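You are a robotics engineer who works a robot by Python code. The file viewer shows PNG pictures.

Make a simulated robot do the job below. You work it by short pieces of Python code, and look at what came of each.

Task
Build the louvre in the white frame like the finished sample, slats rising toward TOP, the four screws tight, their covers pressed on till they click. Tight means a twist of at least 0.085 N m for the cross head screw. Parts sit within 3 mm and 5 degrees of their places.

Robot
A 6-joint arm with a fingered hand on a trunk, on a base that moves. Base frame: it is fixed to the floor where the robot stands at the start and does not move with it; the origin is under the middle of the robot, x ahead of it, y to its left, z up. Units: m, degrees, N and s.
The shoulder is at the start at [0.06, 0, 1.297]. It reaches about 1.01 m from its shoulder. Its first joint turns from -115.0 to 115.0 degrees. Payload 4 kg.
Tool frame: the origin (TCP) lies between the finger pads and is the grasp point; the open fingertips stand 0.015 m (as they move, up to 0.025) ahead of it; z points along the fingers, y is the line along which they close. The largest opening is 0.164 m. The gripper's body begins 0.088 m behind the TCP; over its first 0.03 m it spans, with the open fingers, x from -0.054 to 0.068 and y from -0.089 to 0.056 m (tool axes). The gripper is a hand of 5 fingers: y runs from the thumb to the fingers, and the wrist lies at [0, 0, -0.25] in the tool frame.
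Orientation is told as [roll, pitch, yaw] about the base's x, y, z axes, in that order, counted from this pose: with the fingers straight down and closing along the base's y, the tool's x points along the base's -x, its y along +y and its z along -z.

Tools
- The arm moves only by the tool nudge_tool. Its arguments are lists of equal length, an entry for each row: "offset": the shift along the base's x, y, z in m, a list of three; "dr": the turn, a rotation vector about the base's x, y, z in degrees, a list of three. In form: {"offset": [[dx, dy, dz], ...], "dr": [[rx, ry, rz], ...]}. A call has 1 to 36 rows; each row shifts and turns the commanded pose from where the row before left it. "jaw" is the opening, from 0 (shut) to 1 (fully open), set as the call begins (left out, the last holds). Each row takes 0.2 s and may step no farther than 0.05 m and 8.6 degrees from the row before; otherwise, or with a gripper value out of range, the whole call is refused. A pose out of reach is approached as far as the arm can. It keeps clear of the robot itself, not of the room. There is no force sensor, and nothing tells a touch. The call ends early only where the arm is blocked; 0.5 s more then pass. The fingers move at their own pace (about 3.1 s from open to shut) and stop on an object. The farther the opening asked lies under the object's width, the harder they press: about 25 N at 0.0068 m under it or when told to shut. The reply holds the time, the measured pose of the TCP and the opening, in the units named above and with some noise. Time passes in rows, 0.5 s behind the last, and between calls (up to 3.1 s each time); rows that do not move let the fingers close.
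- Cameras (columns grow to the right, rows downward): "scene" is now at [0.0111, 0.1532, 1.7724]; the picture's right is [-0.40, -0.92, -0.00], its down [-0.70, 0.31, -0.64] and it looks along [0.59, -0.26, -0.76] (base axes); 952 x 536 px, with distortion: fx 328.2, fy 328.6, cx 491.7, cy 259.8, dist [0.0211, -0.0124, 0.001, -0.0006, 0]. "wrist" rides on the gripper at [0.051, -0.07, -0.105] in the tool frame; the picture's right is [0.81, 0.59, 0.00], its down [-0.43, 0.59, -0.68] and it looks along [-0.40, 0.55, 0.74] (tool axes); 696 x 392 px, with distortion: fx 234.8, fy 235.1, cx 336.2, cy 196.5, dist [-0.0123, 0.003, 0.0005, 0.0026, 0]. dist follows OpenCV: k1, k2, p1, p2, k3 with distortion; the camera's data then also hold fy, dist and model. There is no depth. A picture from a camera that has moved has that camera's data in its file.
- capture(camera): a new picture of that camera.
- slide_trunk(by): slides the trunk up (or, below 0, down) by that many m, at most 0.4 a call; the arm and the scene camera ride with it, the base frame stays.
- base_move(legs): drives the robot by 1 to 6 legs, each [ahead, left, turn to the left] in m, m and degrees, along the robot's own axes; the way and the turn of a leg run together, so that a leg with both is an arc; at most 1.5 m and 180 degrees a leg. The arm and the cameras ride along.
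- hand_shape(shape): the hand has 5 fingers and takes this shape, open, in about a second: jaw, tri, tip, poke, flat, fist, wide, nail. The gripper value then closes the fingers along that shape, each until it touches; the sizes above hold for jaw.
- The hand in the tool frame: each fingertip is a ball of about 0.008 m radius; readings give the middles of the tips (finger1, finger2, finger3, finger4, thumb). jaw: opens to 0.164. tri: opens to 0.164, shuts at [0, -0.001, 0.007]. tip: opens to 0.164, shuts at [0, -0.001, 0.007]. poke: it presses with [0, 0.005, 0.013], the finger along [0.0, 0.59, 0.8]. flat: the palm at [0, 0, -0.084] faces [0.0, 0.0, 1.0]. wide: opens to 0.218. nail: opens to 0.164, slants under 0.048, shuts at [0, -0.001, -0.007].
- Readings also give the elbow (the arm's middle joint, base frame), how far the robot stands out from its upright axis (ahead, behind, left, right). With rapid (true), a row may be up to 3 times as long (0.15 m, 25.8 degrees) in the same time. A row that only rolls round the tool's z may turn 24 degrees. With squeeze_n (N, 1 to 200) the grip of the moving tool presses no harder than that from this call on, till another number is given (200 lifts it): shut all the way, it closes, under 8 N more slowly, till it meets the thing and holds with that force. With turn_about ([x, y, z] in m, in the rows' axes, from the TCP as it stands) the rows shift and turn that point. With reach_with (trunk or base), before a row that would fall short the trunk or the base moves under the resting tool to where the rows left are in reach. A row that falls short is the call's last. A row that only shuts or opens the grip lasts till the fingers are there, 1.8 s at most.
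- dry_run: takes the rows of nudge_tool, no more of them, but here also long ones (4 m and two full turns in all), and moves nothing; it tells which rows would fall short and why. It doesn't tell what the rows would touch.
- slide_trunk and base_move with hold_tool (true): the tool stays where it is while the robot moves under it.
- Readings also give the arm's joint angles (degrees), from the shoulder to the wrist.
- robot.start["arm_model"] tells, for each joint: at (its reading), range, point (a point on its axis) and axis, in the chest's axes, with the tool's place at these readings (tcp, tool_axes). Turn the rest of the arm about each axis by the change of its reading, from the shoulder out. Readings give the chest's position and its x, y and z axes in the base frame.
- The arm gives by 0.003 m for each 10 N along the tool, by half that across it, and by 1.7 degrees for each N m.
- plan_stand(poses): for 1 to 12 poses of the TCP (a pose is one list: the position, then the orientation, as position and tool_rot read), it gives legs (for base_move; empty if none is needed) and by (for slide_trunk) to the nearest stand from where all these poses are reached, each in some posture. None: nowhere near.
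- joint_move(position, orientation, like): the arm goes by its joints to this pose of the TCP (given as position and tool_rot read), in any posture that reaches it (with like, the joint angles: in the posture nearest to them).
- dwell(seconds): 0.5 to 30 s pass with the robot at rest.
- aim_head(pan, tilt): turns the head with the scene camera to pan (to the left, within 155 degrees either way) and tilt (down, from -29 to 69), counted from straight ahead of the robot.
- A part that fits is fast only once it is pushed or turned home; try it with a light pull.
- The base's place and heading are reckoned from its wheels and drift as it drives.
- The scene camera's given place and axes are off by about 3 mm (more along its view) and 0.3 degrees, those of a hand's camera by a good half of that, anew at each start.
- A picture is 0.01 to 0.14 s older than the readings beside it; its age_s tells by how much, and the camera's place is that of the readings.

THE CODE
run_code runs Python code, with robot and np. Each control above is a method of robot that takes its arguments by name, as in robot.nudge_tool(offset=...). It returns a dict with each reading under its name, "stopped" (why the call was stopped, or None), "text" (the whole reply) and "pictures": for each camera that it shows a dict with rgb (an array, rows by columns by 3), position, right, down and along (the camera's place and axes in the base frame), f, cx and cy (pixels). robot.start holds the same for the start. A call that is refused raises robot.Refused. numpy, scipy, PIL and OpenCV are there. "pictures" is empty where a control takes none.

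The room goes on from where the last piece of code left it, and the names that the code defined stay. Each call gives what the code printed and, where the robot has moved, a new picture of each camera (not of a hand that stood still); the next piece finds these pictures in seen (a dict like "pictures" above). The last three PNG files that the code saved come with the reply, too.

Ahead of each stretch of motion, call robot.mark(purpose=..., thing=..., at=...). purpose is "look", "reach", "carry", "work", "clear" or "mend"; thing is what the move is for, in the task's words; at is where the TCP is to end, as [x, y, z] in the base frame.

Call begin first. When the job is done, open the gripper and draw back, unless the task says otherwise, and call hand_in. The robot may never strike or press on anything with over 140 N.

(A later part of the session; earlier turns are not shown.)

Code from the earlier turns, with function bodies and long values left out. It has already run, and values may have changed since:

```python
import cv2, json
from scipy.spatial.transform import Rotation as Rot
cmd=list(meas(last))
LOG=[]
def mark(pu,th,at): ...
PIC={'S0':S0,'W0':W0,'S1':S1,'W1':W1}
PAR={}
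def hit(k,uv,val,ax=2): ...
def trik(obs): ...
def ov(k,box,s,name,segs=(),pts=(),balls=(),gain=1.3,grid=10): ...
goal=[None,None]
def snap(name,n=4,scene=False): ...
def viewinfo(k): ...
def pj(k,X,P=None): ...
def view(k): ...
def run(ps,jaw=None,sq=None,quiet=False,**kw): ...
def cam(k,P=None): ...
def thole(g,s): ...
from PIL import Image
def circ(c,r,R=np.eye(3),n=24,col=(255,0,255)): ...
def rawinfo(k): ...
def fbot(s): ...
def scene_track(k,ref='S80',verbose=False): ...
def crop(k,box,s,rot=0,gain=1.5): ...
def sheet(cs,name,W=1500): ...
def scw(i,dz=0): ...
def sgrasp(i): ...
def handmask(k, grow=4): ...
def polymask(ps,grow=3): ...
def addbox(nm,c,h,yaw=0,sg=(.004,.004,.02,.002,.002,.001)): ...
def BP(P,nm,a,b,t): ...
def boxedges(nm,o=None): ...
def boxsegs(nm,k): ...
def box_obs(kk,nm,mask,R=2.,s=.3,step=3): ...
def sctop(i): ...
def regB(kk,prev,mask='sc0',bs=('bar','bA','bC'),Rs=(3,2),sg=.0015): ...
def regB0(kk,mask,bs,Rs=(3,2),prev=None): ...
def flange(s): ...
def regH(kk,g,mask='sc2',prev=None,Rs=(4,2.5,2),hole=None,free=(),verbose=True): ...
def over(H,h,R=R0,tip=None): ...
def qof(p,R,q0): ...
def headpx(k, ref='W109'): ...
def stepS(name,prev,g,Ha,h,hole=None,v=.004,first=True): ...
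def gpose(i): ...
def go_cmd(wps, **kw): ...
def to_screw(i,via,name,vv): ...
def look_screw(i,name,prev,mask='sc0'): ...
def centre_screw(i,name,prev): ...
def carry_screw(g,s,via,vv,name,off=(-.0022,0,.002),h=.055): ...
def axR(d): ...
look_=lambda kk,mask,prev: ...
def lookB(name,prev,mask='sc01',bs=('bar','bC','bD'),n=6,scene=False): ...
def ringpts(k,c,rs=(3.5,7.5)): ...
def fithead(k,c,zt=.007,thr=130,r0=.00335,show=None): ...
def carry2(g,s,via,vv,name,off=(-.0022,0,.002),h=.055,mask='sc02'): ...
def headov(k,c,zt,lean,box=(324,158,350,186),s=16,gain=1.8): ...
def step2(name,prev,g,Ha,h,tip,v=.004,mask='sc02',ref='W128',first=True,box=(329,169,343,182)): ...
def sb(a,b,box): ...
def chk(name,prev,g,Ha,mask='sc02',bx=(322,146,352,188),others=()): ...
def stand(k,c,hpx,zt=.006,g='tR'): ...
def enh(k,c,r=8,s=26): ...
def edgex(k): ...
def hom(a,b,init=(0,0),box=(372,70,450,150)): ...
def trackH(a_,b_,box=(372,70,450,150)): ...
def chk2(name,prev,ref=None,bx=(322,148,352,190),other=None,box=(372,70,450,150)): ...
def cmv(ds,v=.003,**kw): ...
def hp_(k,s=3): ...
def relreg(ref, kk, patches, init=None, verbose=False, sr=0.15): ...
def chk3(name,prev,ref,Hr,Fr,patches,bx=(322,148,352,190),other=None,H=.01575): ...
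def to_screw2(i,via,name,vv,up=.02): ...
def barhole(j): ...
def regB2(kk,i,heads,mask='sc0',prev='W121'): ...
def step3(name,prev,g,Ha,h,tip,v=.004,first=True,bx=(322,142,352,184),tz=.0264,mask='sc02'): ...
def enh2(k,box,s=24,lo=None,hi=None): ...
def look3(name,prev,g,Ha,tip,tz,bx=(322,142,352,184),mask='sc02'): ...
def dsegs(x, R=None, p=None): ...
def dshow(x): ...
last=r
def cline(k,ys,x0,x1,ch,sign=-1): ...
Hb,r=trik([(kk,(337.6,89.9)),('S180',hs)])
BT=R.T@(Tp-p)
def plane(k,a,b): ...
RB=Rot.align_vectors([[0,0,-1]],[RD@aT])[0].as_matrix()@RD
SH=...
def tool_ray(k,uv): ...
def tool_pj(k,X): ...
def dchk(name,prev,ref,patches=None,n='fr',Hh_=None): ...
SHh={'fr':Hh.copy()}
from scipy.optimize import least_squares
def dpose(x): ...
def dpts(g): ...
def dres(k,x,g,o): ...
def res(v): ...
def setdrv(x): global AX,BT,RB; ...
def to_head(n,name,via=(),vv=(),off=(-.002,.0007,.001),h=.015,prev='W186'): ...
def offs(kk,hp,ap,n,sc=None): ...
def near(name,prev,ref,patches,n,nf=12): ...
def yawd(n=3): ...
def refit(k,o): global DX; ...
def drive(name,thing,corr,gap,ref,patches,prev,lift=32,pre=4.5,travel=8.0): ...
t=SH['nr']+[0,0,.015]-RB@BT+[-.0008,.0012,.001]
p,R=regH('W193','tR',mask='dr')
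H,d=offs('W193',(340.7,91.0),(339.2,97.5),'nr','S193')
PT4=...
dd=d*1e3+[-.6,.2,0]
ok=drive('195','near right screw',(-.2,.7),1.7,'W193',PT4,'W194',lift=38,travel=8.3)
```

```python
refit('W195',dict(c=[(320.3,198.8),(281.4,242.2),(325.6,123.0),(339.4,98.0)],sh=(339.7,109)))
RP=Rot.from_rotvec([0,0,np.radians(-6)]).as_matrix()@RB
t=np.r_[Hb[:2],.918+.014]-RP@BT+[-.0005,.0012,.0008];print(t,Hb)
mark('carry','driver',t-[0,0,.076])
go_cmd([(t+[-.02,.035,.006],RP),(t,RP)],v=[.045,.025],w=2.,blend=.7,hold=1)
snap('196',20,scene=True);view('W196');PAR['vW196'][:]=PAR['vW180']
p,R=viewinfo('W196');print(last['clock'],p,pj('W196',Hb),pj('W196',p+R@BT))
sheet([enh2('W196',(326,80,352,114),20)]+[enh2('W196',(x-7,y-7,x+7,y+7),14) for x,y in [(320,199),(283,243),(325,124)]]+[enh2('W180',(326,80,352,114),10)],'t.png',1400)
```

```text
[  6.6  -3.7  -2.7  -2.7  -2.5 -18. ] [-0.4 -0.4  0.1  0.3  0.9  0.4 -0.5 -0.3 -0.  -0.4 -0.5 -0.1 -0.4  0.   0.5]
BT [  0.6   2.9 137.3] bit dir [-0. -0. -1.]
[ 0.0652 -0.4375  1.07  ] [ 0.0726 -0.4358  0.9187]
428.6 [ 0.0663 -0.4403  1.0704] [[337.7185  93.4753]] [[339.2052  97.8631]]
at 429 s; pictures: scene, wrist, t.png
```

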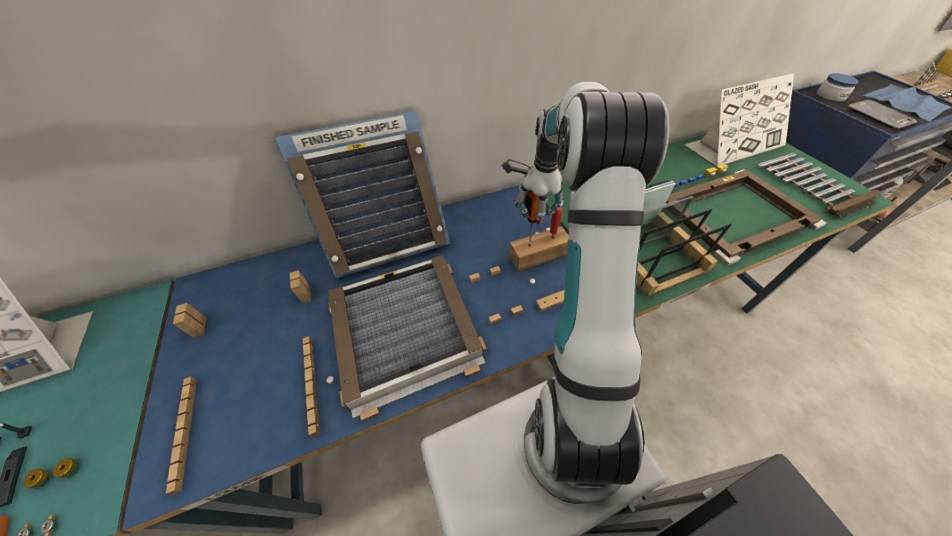

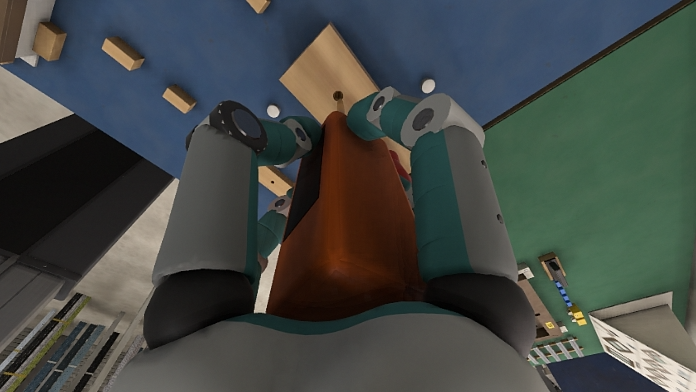

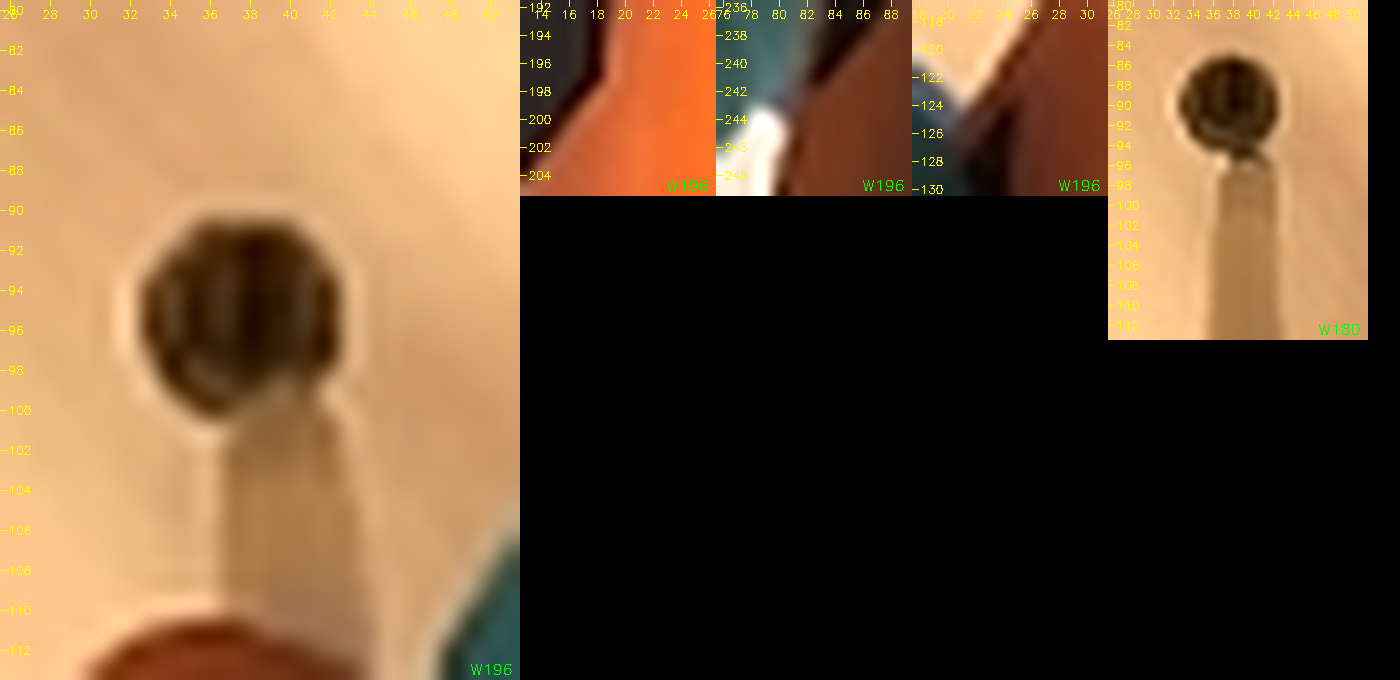

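```python
RBk=RB.copy()
refit('W196',dict(c=[(318.4,197.8),(282.2,242.3),(324.8,123.0),(339.5,98.6)],sh=(340.3,109)))
SH['bk']=np.array([Hb[0],Hb[1],.918]);H,d=offs('W196',(337.6,95.3),(339.5,98.6),'bk')
print('seated hand',viewinfo('W179')[0],PIC['W179']['cmd'][0],'raw',rawinfo('W179')[0],'W180',viewinfo('W180')[0],rawinfo('W180')[0],PIC['W180']['cmd'][0],'now raw',rawinfo('W196')[0],cmd[0])
print(last['fingertips'])
sheet([crop('S196',(500,165,590,270),8,gain=1.3),crop('S179',(500,165,590,270),8,gain=1.3)] if 'S179' in PIC else [crop('S196',(500,165,590,270),8,gain=1.3)],'a.png',1450)
sheet([crop('W179',(180,60,520,330),2.2,gain=1.6),crop('W196',(180,60,520,330),2.2,gain=1.6)],'b.png',1500)
```

```text
[  7.   -3.7  -2.5  -3.   -2.6 -20. ] [-0.2 -0.6 -0.1  0.4  0.6  0.7  0.4 -0.5 -0.6  0.2 -0.   0.2 -0.2 -0.1 -0.4]
BT [  0.7   3.7 137.5] bit dir [-0. -0. -1.]
hand [ 0.0663 -0.4403  1.0704] head [ 0.0711 -0.4373  0.918 ] tip [ 0.0731 -0.4377  0.9331] model tip [ 0.0734 -0.4377  0.9331] move mm [ -2.01   0.46 -15.06] bit dir [-0.02 -0.12]
seated hand [ 0.0687 -0.4348  0.9974] [ 0.069  -0.4344  0.996 ] raw [ 0.0668 -0.4352  0.996 ] W180 [ 0.0726 -0.4349  1.0771] [ 0.0701 -0.4342  1.0768] [ 0.069  -0.4344  1.076 ] now raw [ 0.0638 -0.4393  1.07  ] [ 0.0652 -0.4375  1.07  ]
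[[0.0293, -0.0167, 0.0072], [0.0168, 0.0199, 0.0038], [-0.0079, 0.0253, 0.0025], [-0.0176, 0.0036, 0.0018], [-0.0006, -0.0276, 0.006]]
at 429 s; pictures: a.png, b.png
```

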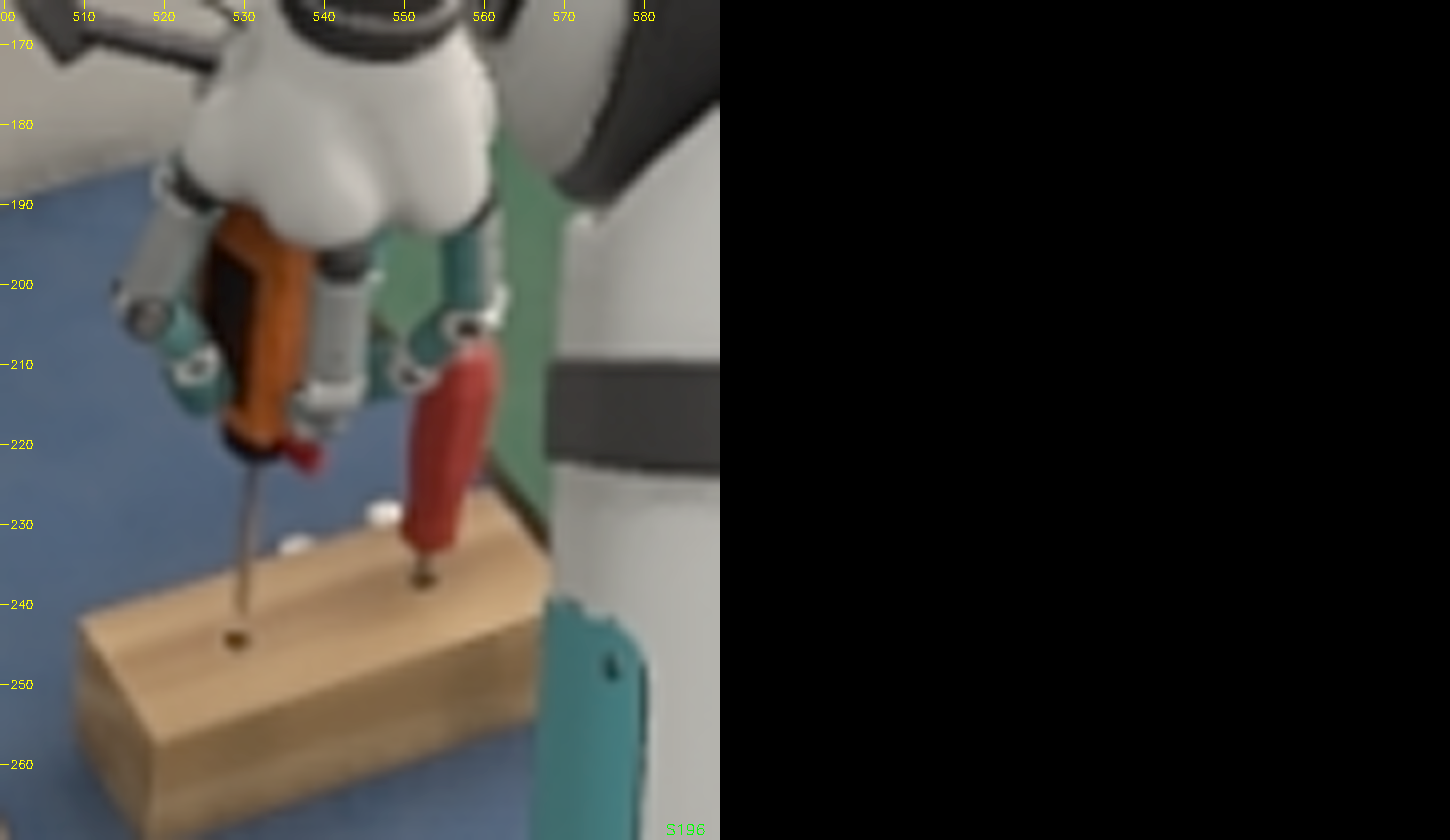

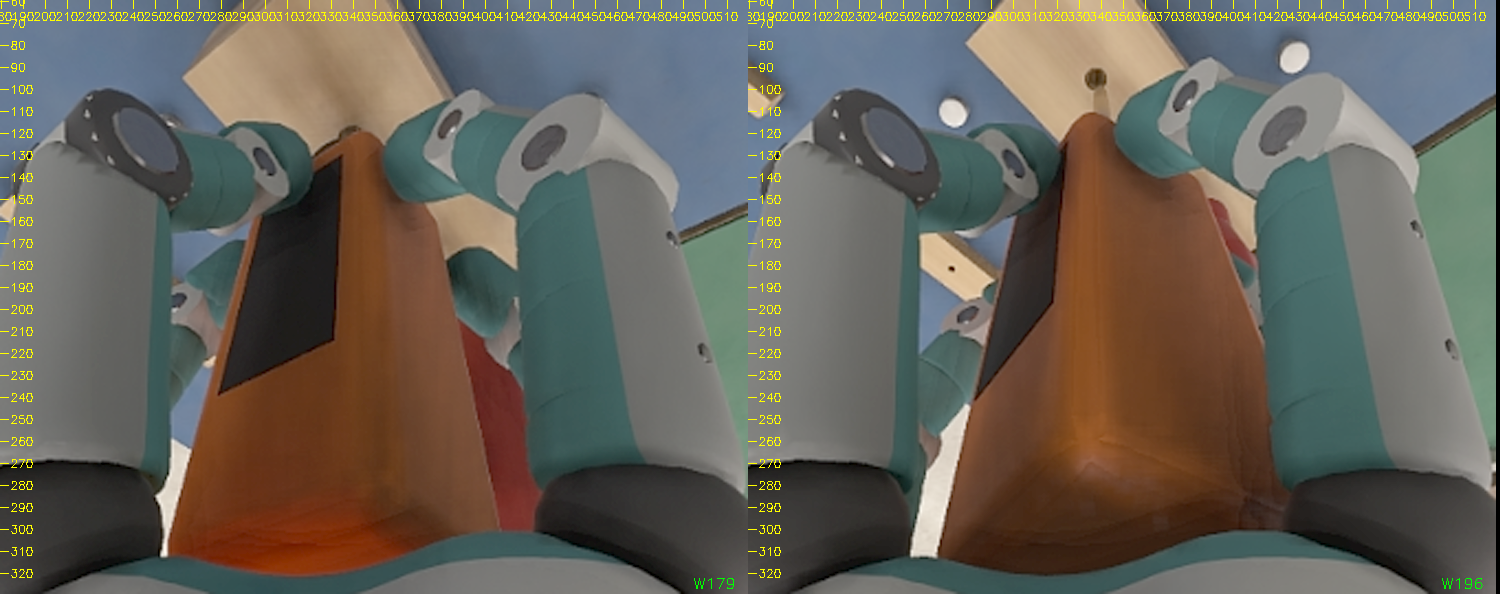

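```python
mark('carry','driver',cmd[0]+[-.002,.0007,-.0762])
c=cmd[0].copy();ps=[(c+np.array(d)*1e-3,cmd[1].copy()) for d in [(-1.2,.4,-3),(-2.1,.7,-8),(-2.1,.7,-16),(-2.1,.7,-27),(-2.1,.7,-41),(-2.1,.7,-55),(-2.1,.7,-66),(-2.1,.7,-73),(-2.1,.7,-76.2)]]
goal[0]=goal[0]+(ps[-1][0]-c);run(ps,quiet=True)
snap('197',8,scene=True);view('W197');PAR['vW197'][:]=PAR['vW196']
print(last['clock'],last['gripper_width'],(rawinfo('W197')[0]-cmd[0])*1e3,[sb('W196','W197',bx) for bx in [(310,190,330,210),(330,106,346,120)]])
sheet([crop('S197',(500,175,590,270),8,gain=1.3),crop('W197',(180,60,520,330),2.2,gain=1.6)],'a.png',1480)
```

```text
430.8 0.0429 [-1.6348 -1.5431 -0.7119] [array([-1.61, -0.31], dtype=float32), array([-1.  , -0.09], dtype=float32)]
at 431 s; pictures: scene, wrist, a.png
```

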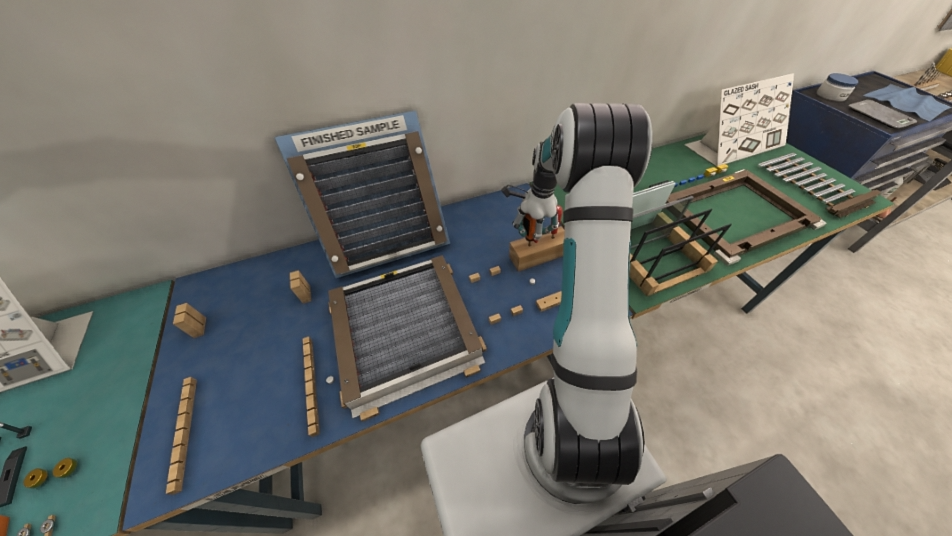

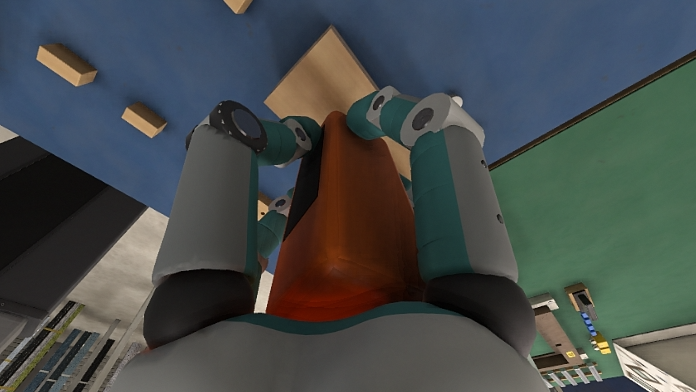

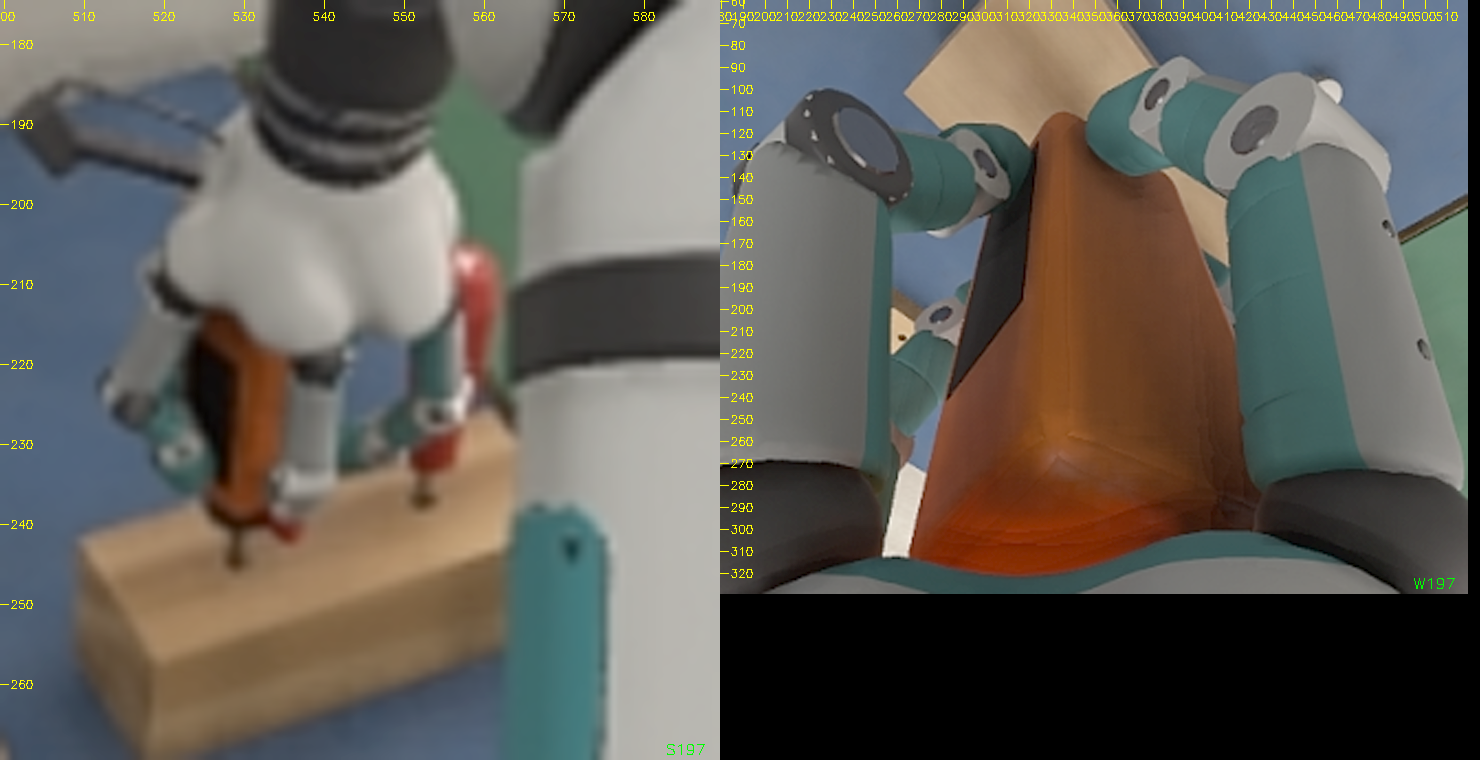

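```python
cs=[crop('W196',(258,95,288,125),12,gain=1.2),crop('W196',(413,71,443,101),12,gain=1.2),crop('W190',(330,0,360,30),12,gain=1.2),crop('W191',(330,0,360,30),12,gain=1.2),
crop('W185',(472,44,514,86),8,gain=1.2),crop('W188',(464,34,506,76),8,gain=1.2),crop('W188',(522,240,552,270),12,gain=1.2),crop('W194',(612,150,642,195),8,gain=1.2),
crop('S190',(320,368,342,390),16,gain=1.2),crop('S196',(522,272,544,294),16,gain=1.2),crop('S197',(325,248,347,270),16,gain=1.2),crop('S197',(428,218,450,240),16,gain=1.2)]
sheet(cs,'a.png',1450)
print([k for k in PIC if k.startswith('W') and k[1:4].isdigit() and 150<=int(k[1:4])<=180])
```

```text
['W150', 'W151', 'W152', 'W153', 'W154', 'W155', 'W156', 'W157', 'W158', 'W159', 'W160', 'W161', 'W162', 'W163', 'W164', 'W165', 'W166', 'W167', 'W168', 'W169', 'W170', 'W171', 'W172', 'W173', 'W174', 'W175', 'W176', 'W177', 'W178', 'W179', 'W180']
at 431 s; pictures: a.png
```

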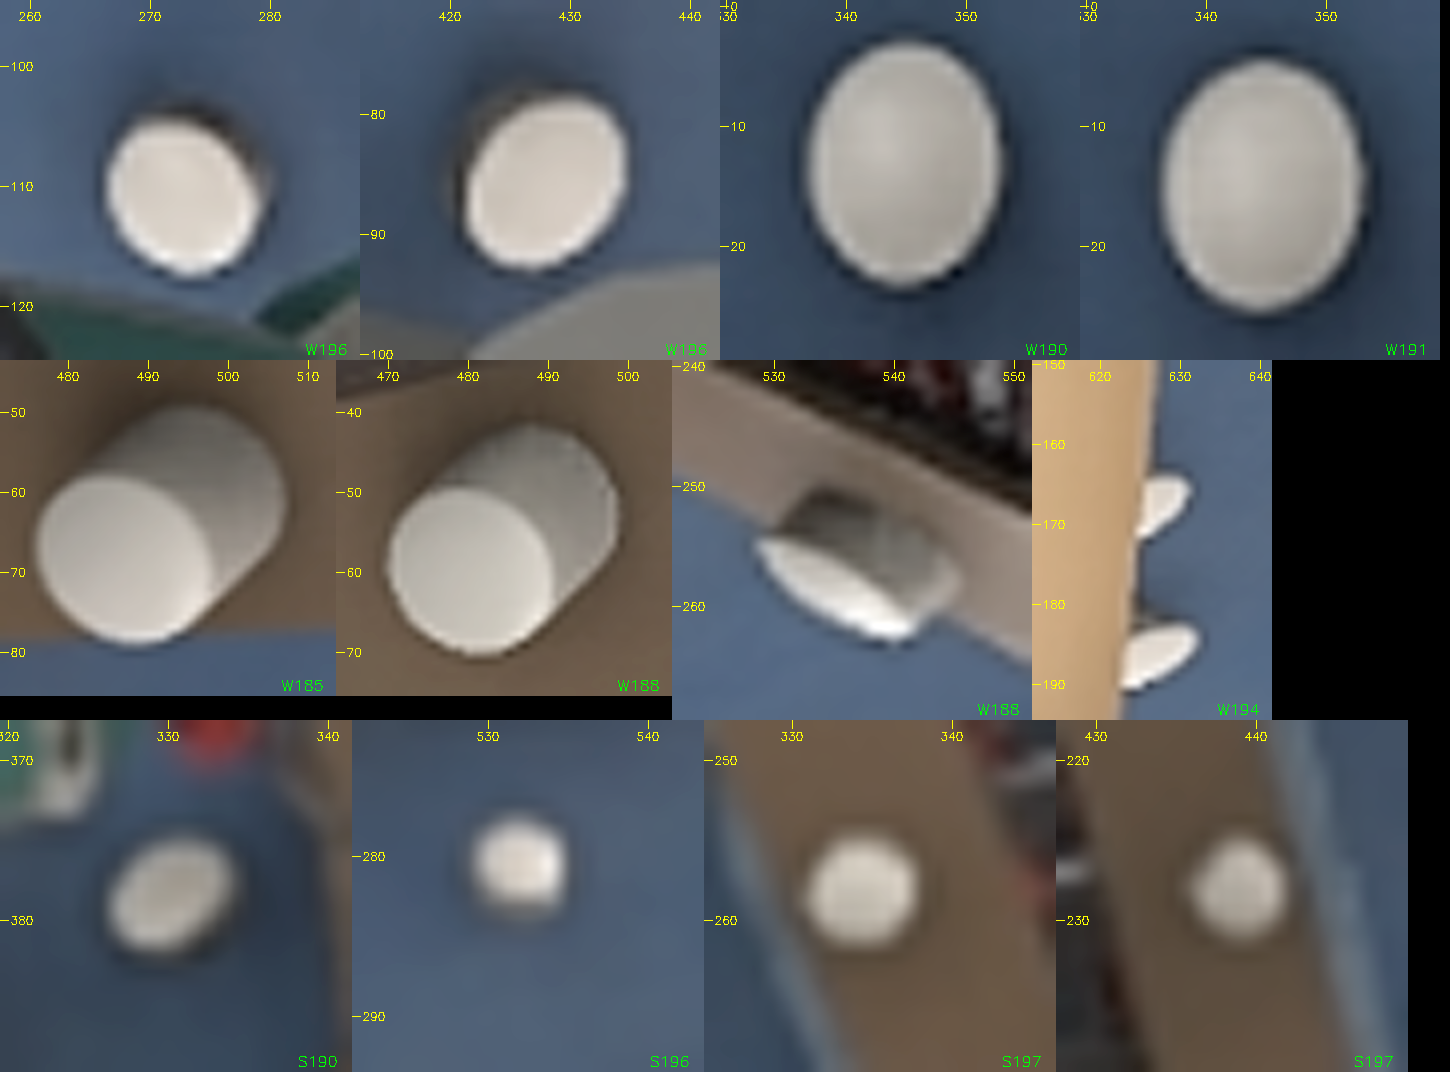

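```python
CV={'a':np.array([-.018,-.4045,.8566]),'b':np.array([.157,-.518,.8566]),'c':np.array([.161,-.564,.8566]),'d':np.array([-.080,.210,.8566])}
cs=[];lst=[]
for n,X in CV.items():
    L=[]
    for k in PIC:
        if not(k.startswith('W') and 'v'+k in PAR and k[1:].isdigit()): continue
        if int(k[1:])<125: continue
        o,R=cam(k);q=(X-o)@R
        if q[2]<.05: continue
        c=pj(k,X)[0]
        if not(18<c[0]<678 and 14<c[1]<378) or abs(q[0]/q[2])>1.6: continue
        x,y=int(round(c[0])),int(round(c[1]));px=PIC[k]['rgb'][y-1:y+2,x-1:x+2].reshape(-1,3).mean(0)
        if px.min()<140: continue
        d=X-o;L.append((round(np.linalg.norm(d),3),k,x,y,round(np.degrees(np.arctan2(np.hypot(*d[:2]),-d[2])))))
    L.sort();print(n,L)
    lst.append((n,L))
```

```text
a [(np.float64(0.209), 'W125', 432, 214, 51), (np.float64(0.214), 'W126', 429, 208, 49), (np.float64(0.214), 'W127', 429, 208, 49), (np.float64(0.339), 'W150', 34, 179, 61), (np.float64(0.341), 'W149', 33, 178, 61), (np.float64(0.341), 'W151', 37, 179, 61), (np.float64(0.342), 'W136', 39, 179, 61), (np.float64(0.342), 'W148', 34, 180, 61), (np.float64(0.343), 'W140', 40, 180, 61), (np.float64(0.343), 'W145', 42, 177, 61), (np.float64(0.343), 'W147', 35, 180, 61), (np.float64(0.344), 'W142', 44, 178, 61), (np.float64(0.344), 'W144', 44, 175, 60), (np.float64(0.344), 'W146', 34, 179, 61), (np.float64(0.345), 'W139', 38, 177, 61), (np.float64(0.345), 'W152', 42, 177, 61), (np.float64(0.346), 'W133', 48, 176, 60), (np.float64(0.346), 'W134', 43, 176, 61), (np.float64(0.346), 'W135', 38, 178, 61), (np.float64(0.346), 'W137', 35, 176, 61), (np.float64(0.346), 'W138', 37, 175, 61), (np.float64(0.346), 'W141', 43, 178, 61), (np.float64(0.347), 'W143', 41, 175, 60), (np.float64(0.348), 'W131', 42, 173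, 61), (np.float64(0.348), 'W132', 42, 173, 61), (np.float64(0.349), 'W130', 43, 172, 60), (np.float64(0.35), 'W129', 48, 173, 60), (np.float64(0.353), 'W196', 272, 109, 23), (np.float64(0.357), 'W180', 270, 95, 24), (np.float64(0.363), 'W128', 72, 153, 56), (np.float64(0.404), 'W177', 278, 83, 21), (np.float64(0.441), 'W194', 489, 174, 47), (np.float64(0.663), 'W163', 142, 325, 75), (np.float64(0.702), 'W191', 521, 268, 65), (np.float64(0.708), 'W190', 518, 263, 64), (np.float64(0.711), 'W192', 516, 260, 63)]
b [(np.float64(0.355), 'W196', 429, 84, 24), (np.float64(0.362), 'W180', 426, 88, 26), (np.float64(0.409), 'W177', 417, 76, 22), (np.float64(0.578), 'W194', 626, 168, 58), (np.float64(0.587), 'W193', 620, 163, 57), (np.float64(0.591), 'W195', 613, 162, 57), (np.float64(0.755), 'W174', 85, 327, 77), (np.float64(0.757), 'W172', 88, 323, 77), (np.float64(0.757), 'W173', 87, 325, 77), (np.float64(0.757), 'W176', 88, 324, 77), (np.float64(0.758), 'W171', 89, 323, 77), (np.float64(0.762), 'W169', 98, 309, 75), (np.float64(0.762), 'W170', 98, 309, 75), (np.float64(0.839), 'W191', 615, 265, 69), (np.float64(0.844), 'W190', 610, 259, 68), (np.float64(0.847), 'W192', 607, 257, 68)]
c [(np.float64(0.429), 'W177', 431, 100, 28), (np.float64(0.501), 'W139', 151, 294, 70), (np.float64(0.501), 'W146', 150, 296, 71), (np.float64(0.502), 'W137', 150, 294, 71), (np.float64(0.502), 'W138', 151, 293, 71), (np.float64(0.503), 'W131', 153, 291, 70), (np.float64(0.503), 'W132', 153, 291, 70), (np.float64(0.504), 'W130', 153, 290, 70), (np.float64(0.615), 'W194', 628, 186, 60), (np.float64(0.622), 'W193', 622, 181, 59), (np.float64(0.626), 'W195', 615, 179, 59), (np.float64(0.8), 'W174', 79, 332, 78), (np.float64(0.801), 'W172', 82, 328, 77), (np.float64(0.802), 'W173', 81, 330, 78), (np.float64(0.802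), 'W176', 82, 329, 77), (np.float64(0.803), 'W171', 83, 328, 77), (np.float64(0.806), 'W169', 92, 315, 75), (np.float64(0.806), 'W170', 92, 315, 75), (np.float64(0.881), 'W191', 616, 274, 70), (np.float64(0.886), 'W190', 612, 268, 69), (np.float64(0.889), 'W192', 608, 265, 69)]
d [(np.float64(0.237), 'W157', 416, 126, 31)]
at 431 s; pictures: none, as the robot has not moved
```

```python
cs=[]
for n,ks in(('a',['W125','W126','W150','W136']),('d',['W157','W158','W160','W164']),('c',['W177','W139']),('b',['W177','W180'])):
    for k in ks:
        if 'v'+k not in PAR: continue
        c=pj(k,CV[n])[0];x,y=int(c[0]),int(c[1]);x=min(max(x,18),677)
        cs.append(crop(k,(x-18,y-18,x+18,y+18),10,gain=1.15))
sheet(cs,'a.png',1440)
```

```text
at 431 s; pictures: a.png
```

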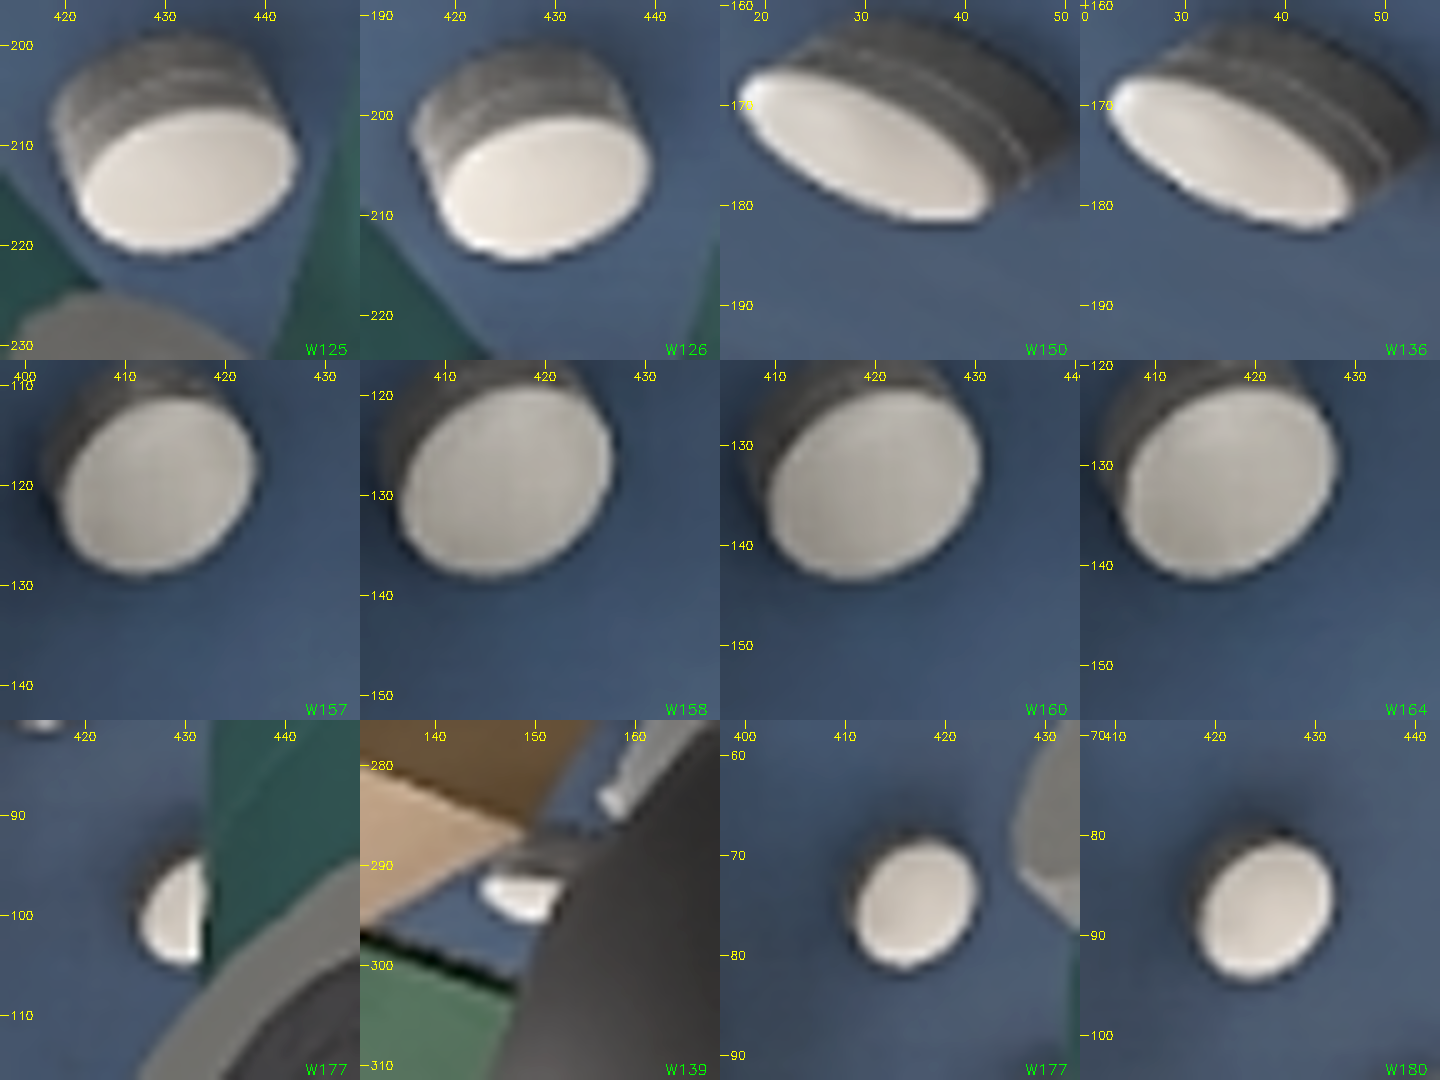

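```python
from scipy.ndimage import map_coordinates
def topedge(k,C,r=.0085,n=36,W=3.5):
    g=PIC[k]['rgb'].astype(np.float32).mean(2);c=pj(k,C)[0];a=np.linspace(0,2*np.pi,n,endpoint=False)
    E=pj(k,C+r*np.c_[np.cos(a),np.sin(a),0*a]);out=[]
    for i,e in enumerate(E):
        t=E[(i+1)%n]-E[i-1];d=np.array([t[1],-t[0]]);d/=np.linalg.norm(d)
        if d@(e-c)<0: d=-d
        s=np.arange(-W,W+.01,.1);v=map_coordinates(g,[e[1]+s*d[1],e[0]+s*d[0]],order=3,mode='nearest');dv=np.gradient(v);j=dv.argmin()
        if 3<j<len(s)-4 and v[max(j-12,0)]>135 and dv[j]<-3: out.append(e+s[j]*d)
    return np.array(out)
def fitcov(k,C,r=None,z=None,verbose=True):
    C=np.array(C,float);z=C[2] if z is None else z;rr=.0085
    # coarse centre by blob
    c=pj(k,C)[0];x,y=int(c[0]),int(c[1]);h=int(np.linalg.norm(pj(k,C+[.017,0,0])[0]-c)+np.linalg.norm(pj(k,C+[0,.017,0])[0]-c))//2+2
    sub=PIC[k]['rgb'][max(y-h,0):y+h,max(x-h,0):x+h].astype(float);m=(sub.min(2)>140).astype(np.uint8)
    nl,lab,st,ce=cv2.connectedComponentsWithStats(m)
    if nl>1:
        j=1+np.argmin([np.linalg.norm(ce[i]-[x-max(x-h,0),y-max(y-h,0)])+(50 if st[i,4]<15 else 0) for i in range(1,nl)]);C=hit(k,ce[j]+[max(x-h,0),max(y-h,0)],z)
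    for W in(3.5,2,1.5):
        P=topedge(k,C,rr,W=W);X=np.array([hit(k,p,z) for p in P])[:,:2]
        s=least_squares(lambda v:np.r_[(np.linalg.norm(X-v[:2]*1e-3,axis=1)*1e3-v[2]),0 if r is None else (v[2]-r*1e3)*5],[C[0]*1e3,C[1]*1e3,rr*1e3],loss='soft_l1',f_scale=.3)
        C=np.r_[s.x[:2]*1e-3,z];rr=s.x[2]*1e-3
    if verbose: print(k,'centre',np.round(C,4),'r',round(rr*1e3,2),'n',len(P),'rms',round(np.sqrt(np.mean(s.fun**2)),2),'px',np.round(pj(k,C)[0],1))
    return C,rr
R_={}
for n,ks in(('a',['W125','W126','W150','W136','W180','W196','W177']),('d',['W158','W160','W164','W190','W191']),('b',['W177','W180','W196'])):
    ob=[]
    for k in ks:
        try: C,r=fitcov(k,CV[n]);ob.append((k,pj(k,C)[0]));R_[n,k]=(C,r)
        except Exception as e: print(k,e)
    print(n,trik(ob))
cs=[]
for k in('W125','W150'):
    C,r=R_['a',k];c=pj(k,C)[0];x,y=int(c[0]),int(c[1])
    ov(k,(x-20,y-24,x+26,y+14),15,'a.png',segs=circ(C,r)+circ(C-[0,0,.008],r,col=(0,255,0))+circ(C-[0,0,.010],r,col=(255,255,0)),gain=1.8);cs.append(np.array(Image.open('a.png')))
sheet(cs,'a.png',1400)
```

```text
W125 centre [-0.0184 -0.4044  0.8566] r 8.49 n 36 rms 0.16 px [432.2 213.8]
W126 centre [-0.0185 -0.4044  0.8566] r 8.46 n 35 rms 0.19 px [428.9 207.4]
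W150 centre [-0.0216 -0.4015  0.8566] r 8.19 n 36 rms 0.11 px [ 30.1 174.5]
W136 centre [-0.0216 -0.4017  0.8566] r 8.23 n 36 rms 0.17 px [ 34.6 175. ]
W180 centre [-0.0188 -0.4054  0.8566] r 8.37 n 36 rms 0.2 px [269.9  96.1]
W196 centre [-0.0203 -0.4067  0.8566] r 8.37 n 36 rms 0.17 px [272.6 111.1]
W177 centre [-0.0188 -0.4038  0.8566] r 8.45 n 36 rms 0.13 px [277.2  82.8]
a (array([-0.0202, -0.4046,  0.8562]), [1.5, 1.4, 2.3, 2.1, 1.4, 2.1, 1.3])
W158 centre [-0.0876  0.2098  0.8566] r 8.26 n 34 rms 0.11 px [416.1 128.9]
W160 centre [-0.0873  0.2099  0.8566] r 8.3 n 27 rms 0.09 px [419.9 134.2]
W164 centre [-0.0874  0.2098  0.8566] r 8.29 n 36 rms 0.12 px [417.3 132. ]
W190 centre [-0.0868  0.2096  0.8566] r 8.39 n 36 rms 0.11 px [344.9  13.3]
W191 centre [-0.0868  0.2096  0.8566] r 8.39 n 36 rms 0.1 px [344.7  15.2]
d (array([-0.0868,  0.2097,  0.8556]), [0.2, 0.2, 0.0, 0.1, 0.1])
W177 centre [ 0.1576 -0.5173  0.8566] r 8.32 n 36 rms 0.15 px [417.1  75.1]
W180 centre [ 0.1564 -0.5176  0.8566] r 8.31 n 36 rms 0.13 px [425.1  87.7]
W196 centre [ 0.1552 -0.5189  0.8566] r 8.33 n 36 rms 0.1 px [428.   85.9]
b (array([ 0.1571, -0.5209,  0.8497]), [1.4, 0.1, 1.5])
at 431 s; pictures: a.png
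```

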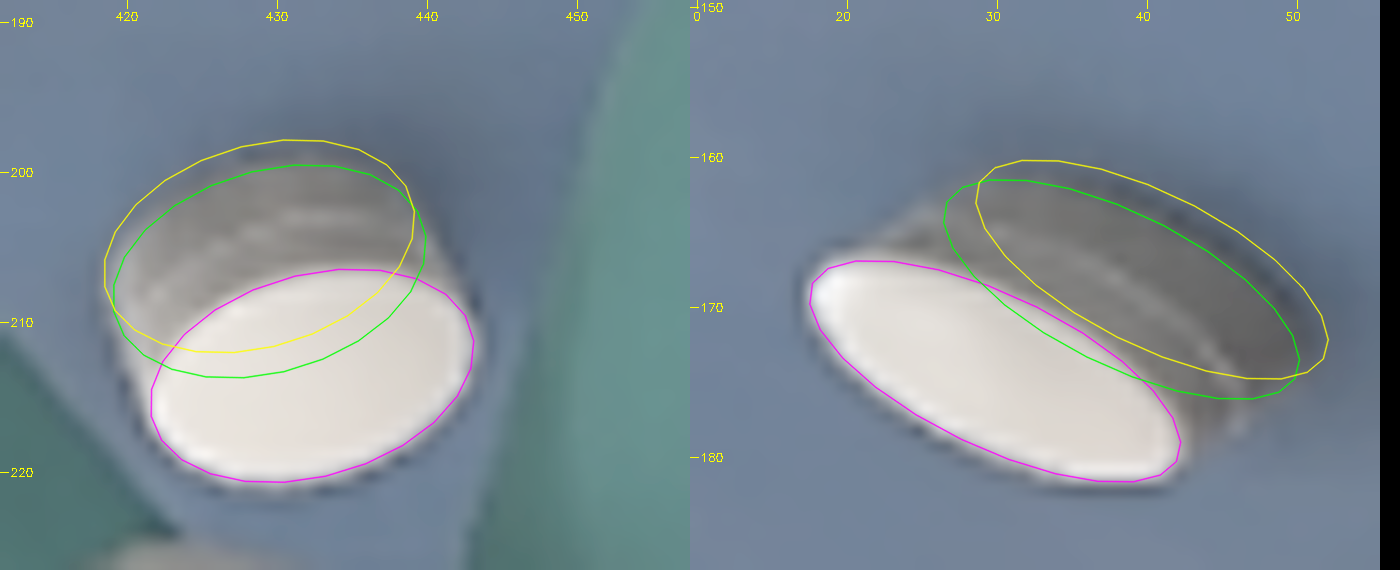

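```python
seenS={}
for c0,c1,l in LOG:
    sh=l.get('shape');w=l['gripper_width'];key=(sh,round(w/.01))
    seenS[key]=(l['clock'],w,l['fingertips'])
for k in sorted(seenS,key=lambda a:(str(a[0]),a[1])): print(k,seenS[k][0],seenS[k][1],np.round(np.array(seenS[k][2])*1e3).astype(int).tolist())
print([(k,PIC[k]['reading']['shape'],PIC[k]['reading']['gripper_width']) for k in PIC if k[0]=='S' and 'W'+k[1:] in PIC and 'reading' in PIC['W'+k[1:]] and k[1:].isdigit() and int(k[1:])>120] if False else [(k,PIC[k]['reading']['shape'],PIC[k]['reading']['gripper_width'],'S'+k[1:] in PIC) for k in PIC if k[0]=='W' and 'reading' in PIC[k] and k[1:].isdigit() and 120<int(k[1:])<179])
```

```text
('jaw', 4) 430.8 0.0429 [[29, -17, 7], [17, 20, 4], [-7, 25, 3], [-18, 4, 2], [-1, -28, 6]]
('jaw', 7) 365.5 0.0695 [[39, -14, 7], [25, 33, 6], [-25, 33, 6], [-39, -13, 6], [0, -43, 6]]
('tri', 0) 286.9 0.0 [[97, -32, 2], [3, 4, 10], [-6, 5, 8], [-94, -30, 3], [0, -6, 7]]
('tri', 1) 355.0 0.0083 [[106, -34, -4], [7, 8, 6], [-8, 9, 6], [-105, -34, -5], [0, -11, 7]]
('tri', 2) 343.3 0.0207 [[110, -36, -7], [10, 14, 5], [-10, 14, 6], [-112, -36, -11], [0, -16, 6]]
('tri', 3) 357.5 0.0261 [[111, -36, -9], [12, 16, 6], [-12, 16, 6], [-111, -36, -9], [0, -20, 6]]
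('tri', 4) 257.3 0.0436 [[90, -30, 5], [16, 24, 8], [-17, 24, 7], [-90, -29, 5], [0, -31, 6]]
('tri', 5) 259.3 0.0546 [[111, -37, -10], [21, 29, 8], [-20, 29, 7], [-112, -37, -11], [0, -34, 7]]
('tri', 6) 246.6 0.0551 [[112, -36, -11], [21, 28, 6], [-21, 28, 7], [-112, -37, -11], [0, -35, 6]]
('tri', 10) 5.8 0.0979 [[112, -36, -10], [33, 45, 7], [-33, 46, 6], [-112, -37, -10], [0, -57, 8]]
('tri', 16) 362.0 0.1637 [[111, -36, -10], [54, 74, 8], [-53, 73, 8], [-111, -36, -9], [0, -90, 7]]
[('W121', 'tri', 0.0239, False), ('W122', 'tri', 0.0114, False), ('W123', 'tri', 0.0093, False), ('W124', 'tri', 0.0093, False), ('W125', 'tri', 0.0093, False), ('W126', 'tri', 0.0093, False), ('W127', 'tri', 0.0093, False), ('W128', 'tri', 0.0093, True), ('W129', 'tri', 0.0092, False), ('W130', 'tri', 0.0093, False), ('W131', 'tri', 0.0093, False), ('W132', 'tri', 0.0093, False), ('W133', 'tri', 0.0093, False), ('W134', 'tri', 0.0092, False), ('W135', 'tri', 0.0096, False), ('W136', 'tri', 0.0097, True), ('W137', 'tri', 0.0096, False), ('W138', 'tri', 0.0096, False), ('W139', 'tri', 0.0089, False), ('W140', 'tri', 0.0121, False), ('W141', 'tri', 0.012, False), ('W142', 'tri', 0.009, False), ('W143', 'tri', 0.009, False), ('W144', 'tri', 0.009, False), ('W145', 'tri', 0.0081, False), ('W146', 'tri', 0.0084, False), ('W147', 'tri', 0.0084, False), ('W148', 'tri', 0.0087, False), ('W149', 'tri', 0.0088, False), ('W150', 'tri', 0.0124, False), ('W151', 'tri', 0.0123, False), ('W152', 'tri', 0.0118, False), ('W153', 'tri', 0.0251, False), ('W154', 'tri', 0.0219, False), ('W155', 'tri', 0.0103, False), ('W156', 'tri', 0.0103, False), ('W157', 'tri', 0.0101, True), ('W158', 'tri', 0.0101, False), ('W159', 'tri', 0.0091, False), ('W160', 'tri', 0.0091, False), ('W161', 'tri', 0.0092, False), ('W162',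 'tri', 0.0092, False), ('W163', 'tri', 0.0094, False), ('W164', 'tri', 0.0247, False), ('W165', 'tri', 0.0247, False), ('W166', 'tri', 0.0207, False), ('W167', 'tri', 0.0089, False), ('W168', 'tri', 0.0084, False), ('W169', 'tri', 0.0083, True), ('W170', 'tri', 0.0083, False), ('W171', 'tri', 0.0083, False), ('W172', 'tri', 0.0083, False), ('W173', 'tri', 0.0083, False), ('W174', 'tri', 0.0083, False), ('W175', 'tri', 0.0083, False), ('W176', 'tri', 0.0261, False), ('W177', 'jaw', 0.1639, False), ('W178', 'jaw', 0.0695, False)]
at 431 s; pictures: none, as the robot has not moved
```

```python
a=crop('W165',(130,40,560,330),3.3,gain=1.5);Image.fromarray(a).save('a.png')
for k in('S169','S157','S136'):
    p,R=viewinfo('W'+k[1:]);print(k,p,pj('S186',p))
cs=[]
for k in('S169','S157','S136'):
    p,R=viewinfo('W'+k[1:]);c=pj('S186',p)[0];x,y=int(c[0]),int(c[1]);cs.append(crop(k,(x-50,y-55,x+50,y+20),7,gain=1.3))
sheet(cs,'b.png',1400)
```

```text
S169 [0.1101 0.1567 0.9538] [[329.0847 290.477 ]]
S157 [-0.1335  0.1585  0.9539] [[339.692  372.8897]]
S136 [ 0.1062 -0.1598  0.9165] [[443.4395 264.0488]]
at 431 s; pictures: a.png, b.png
```

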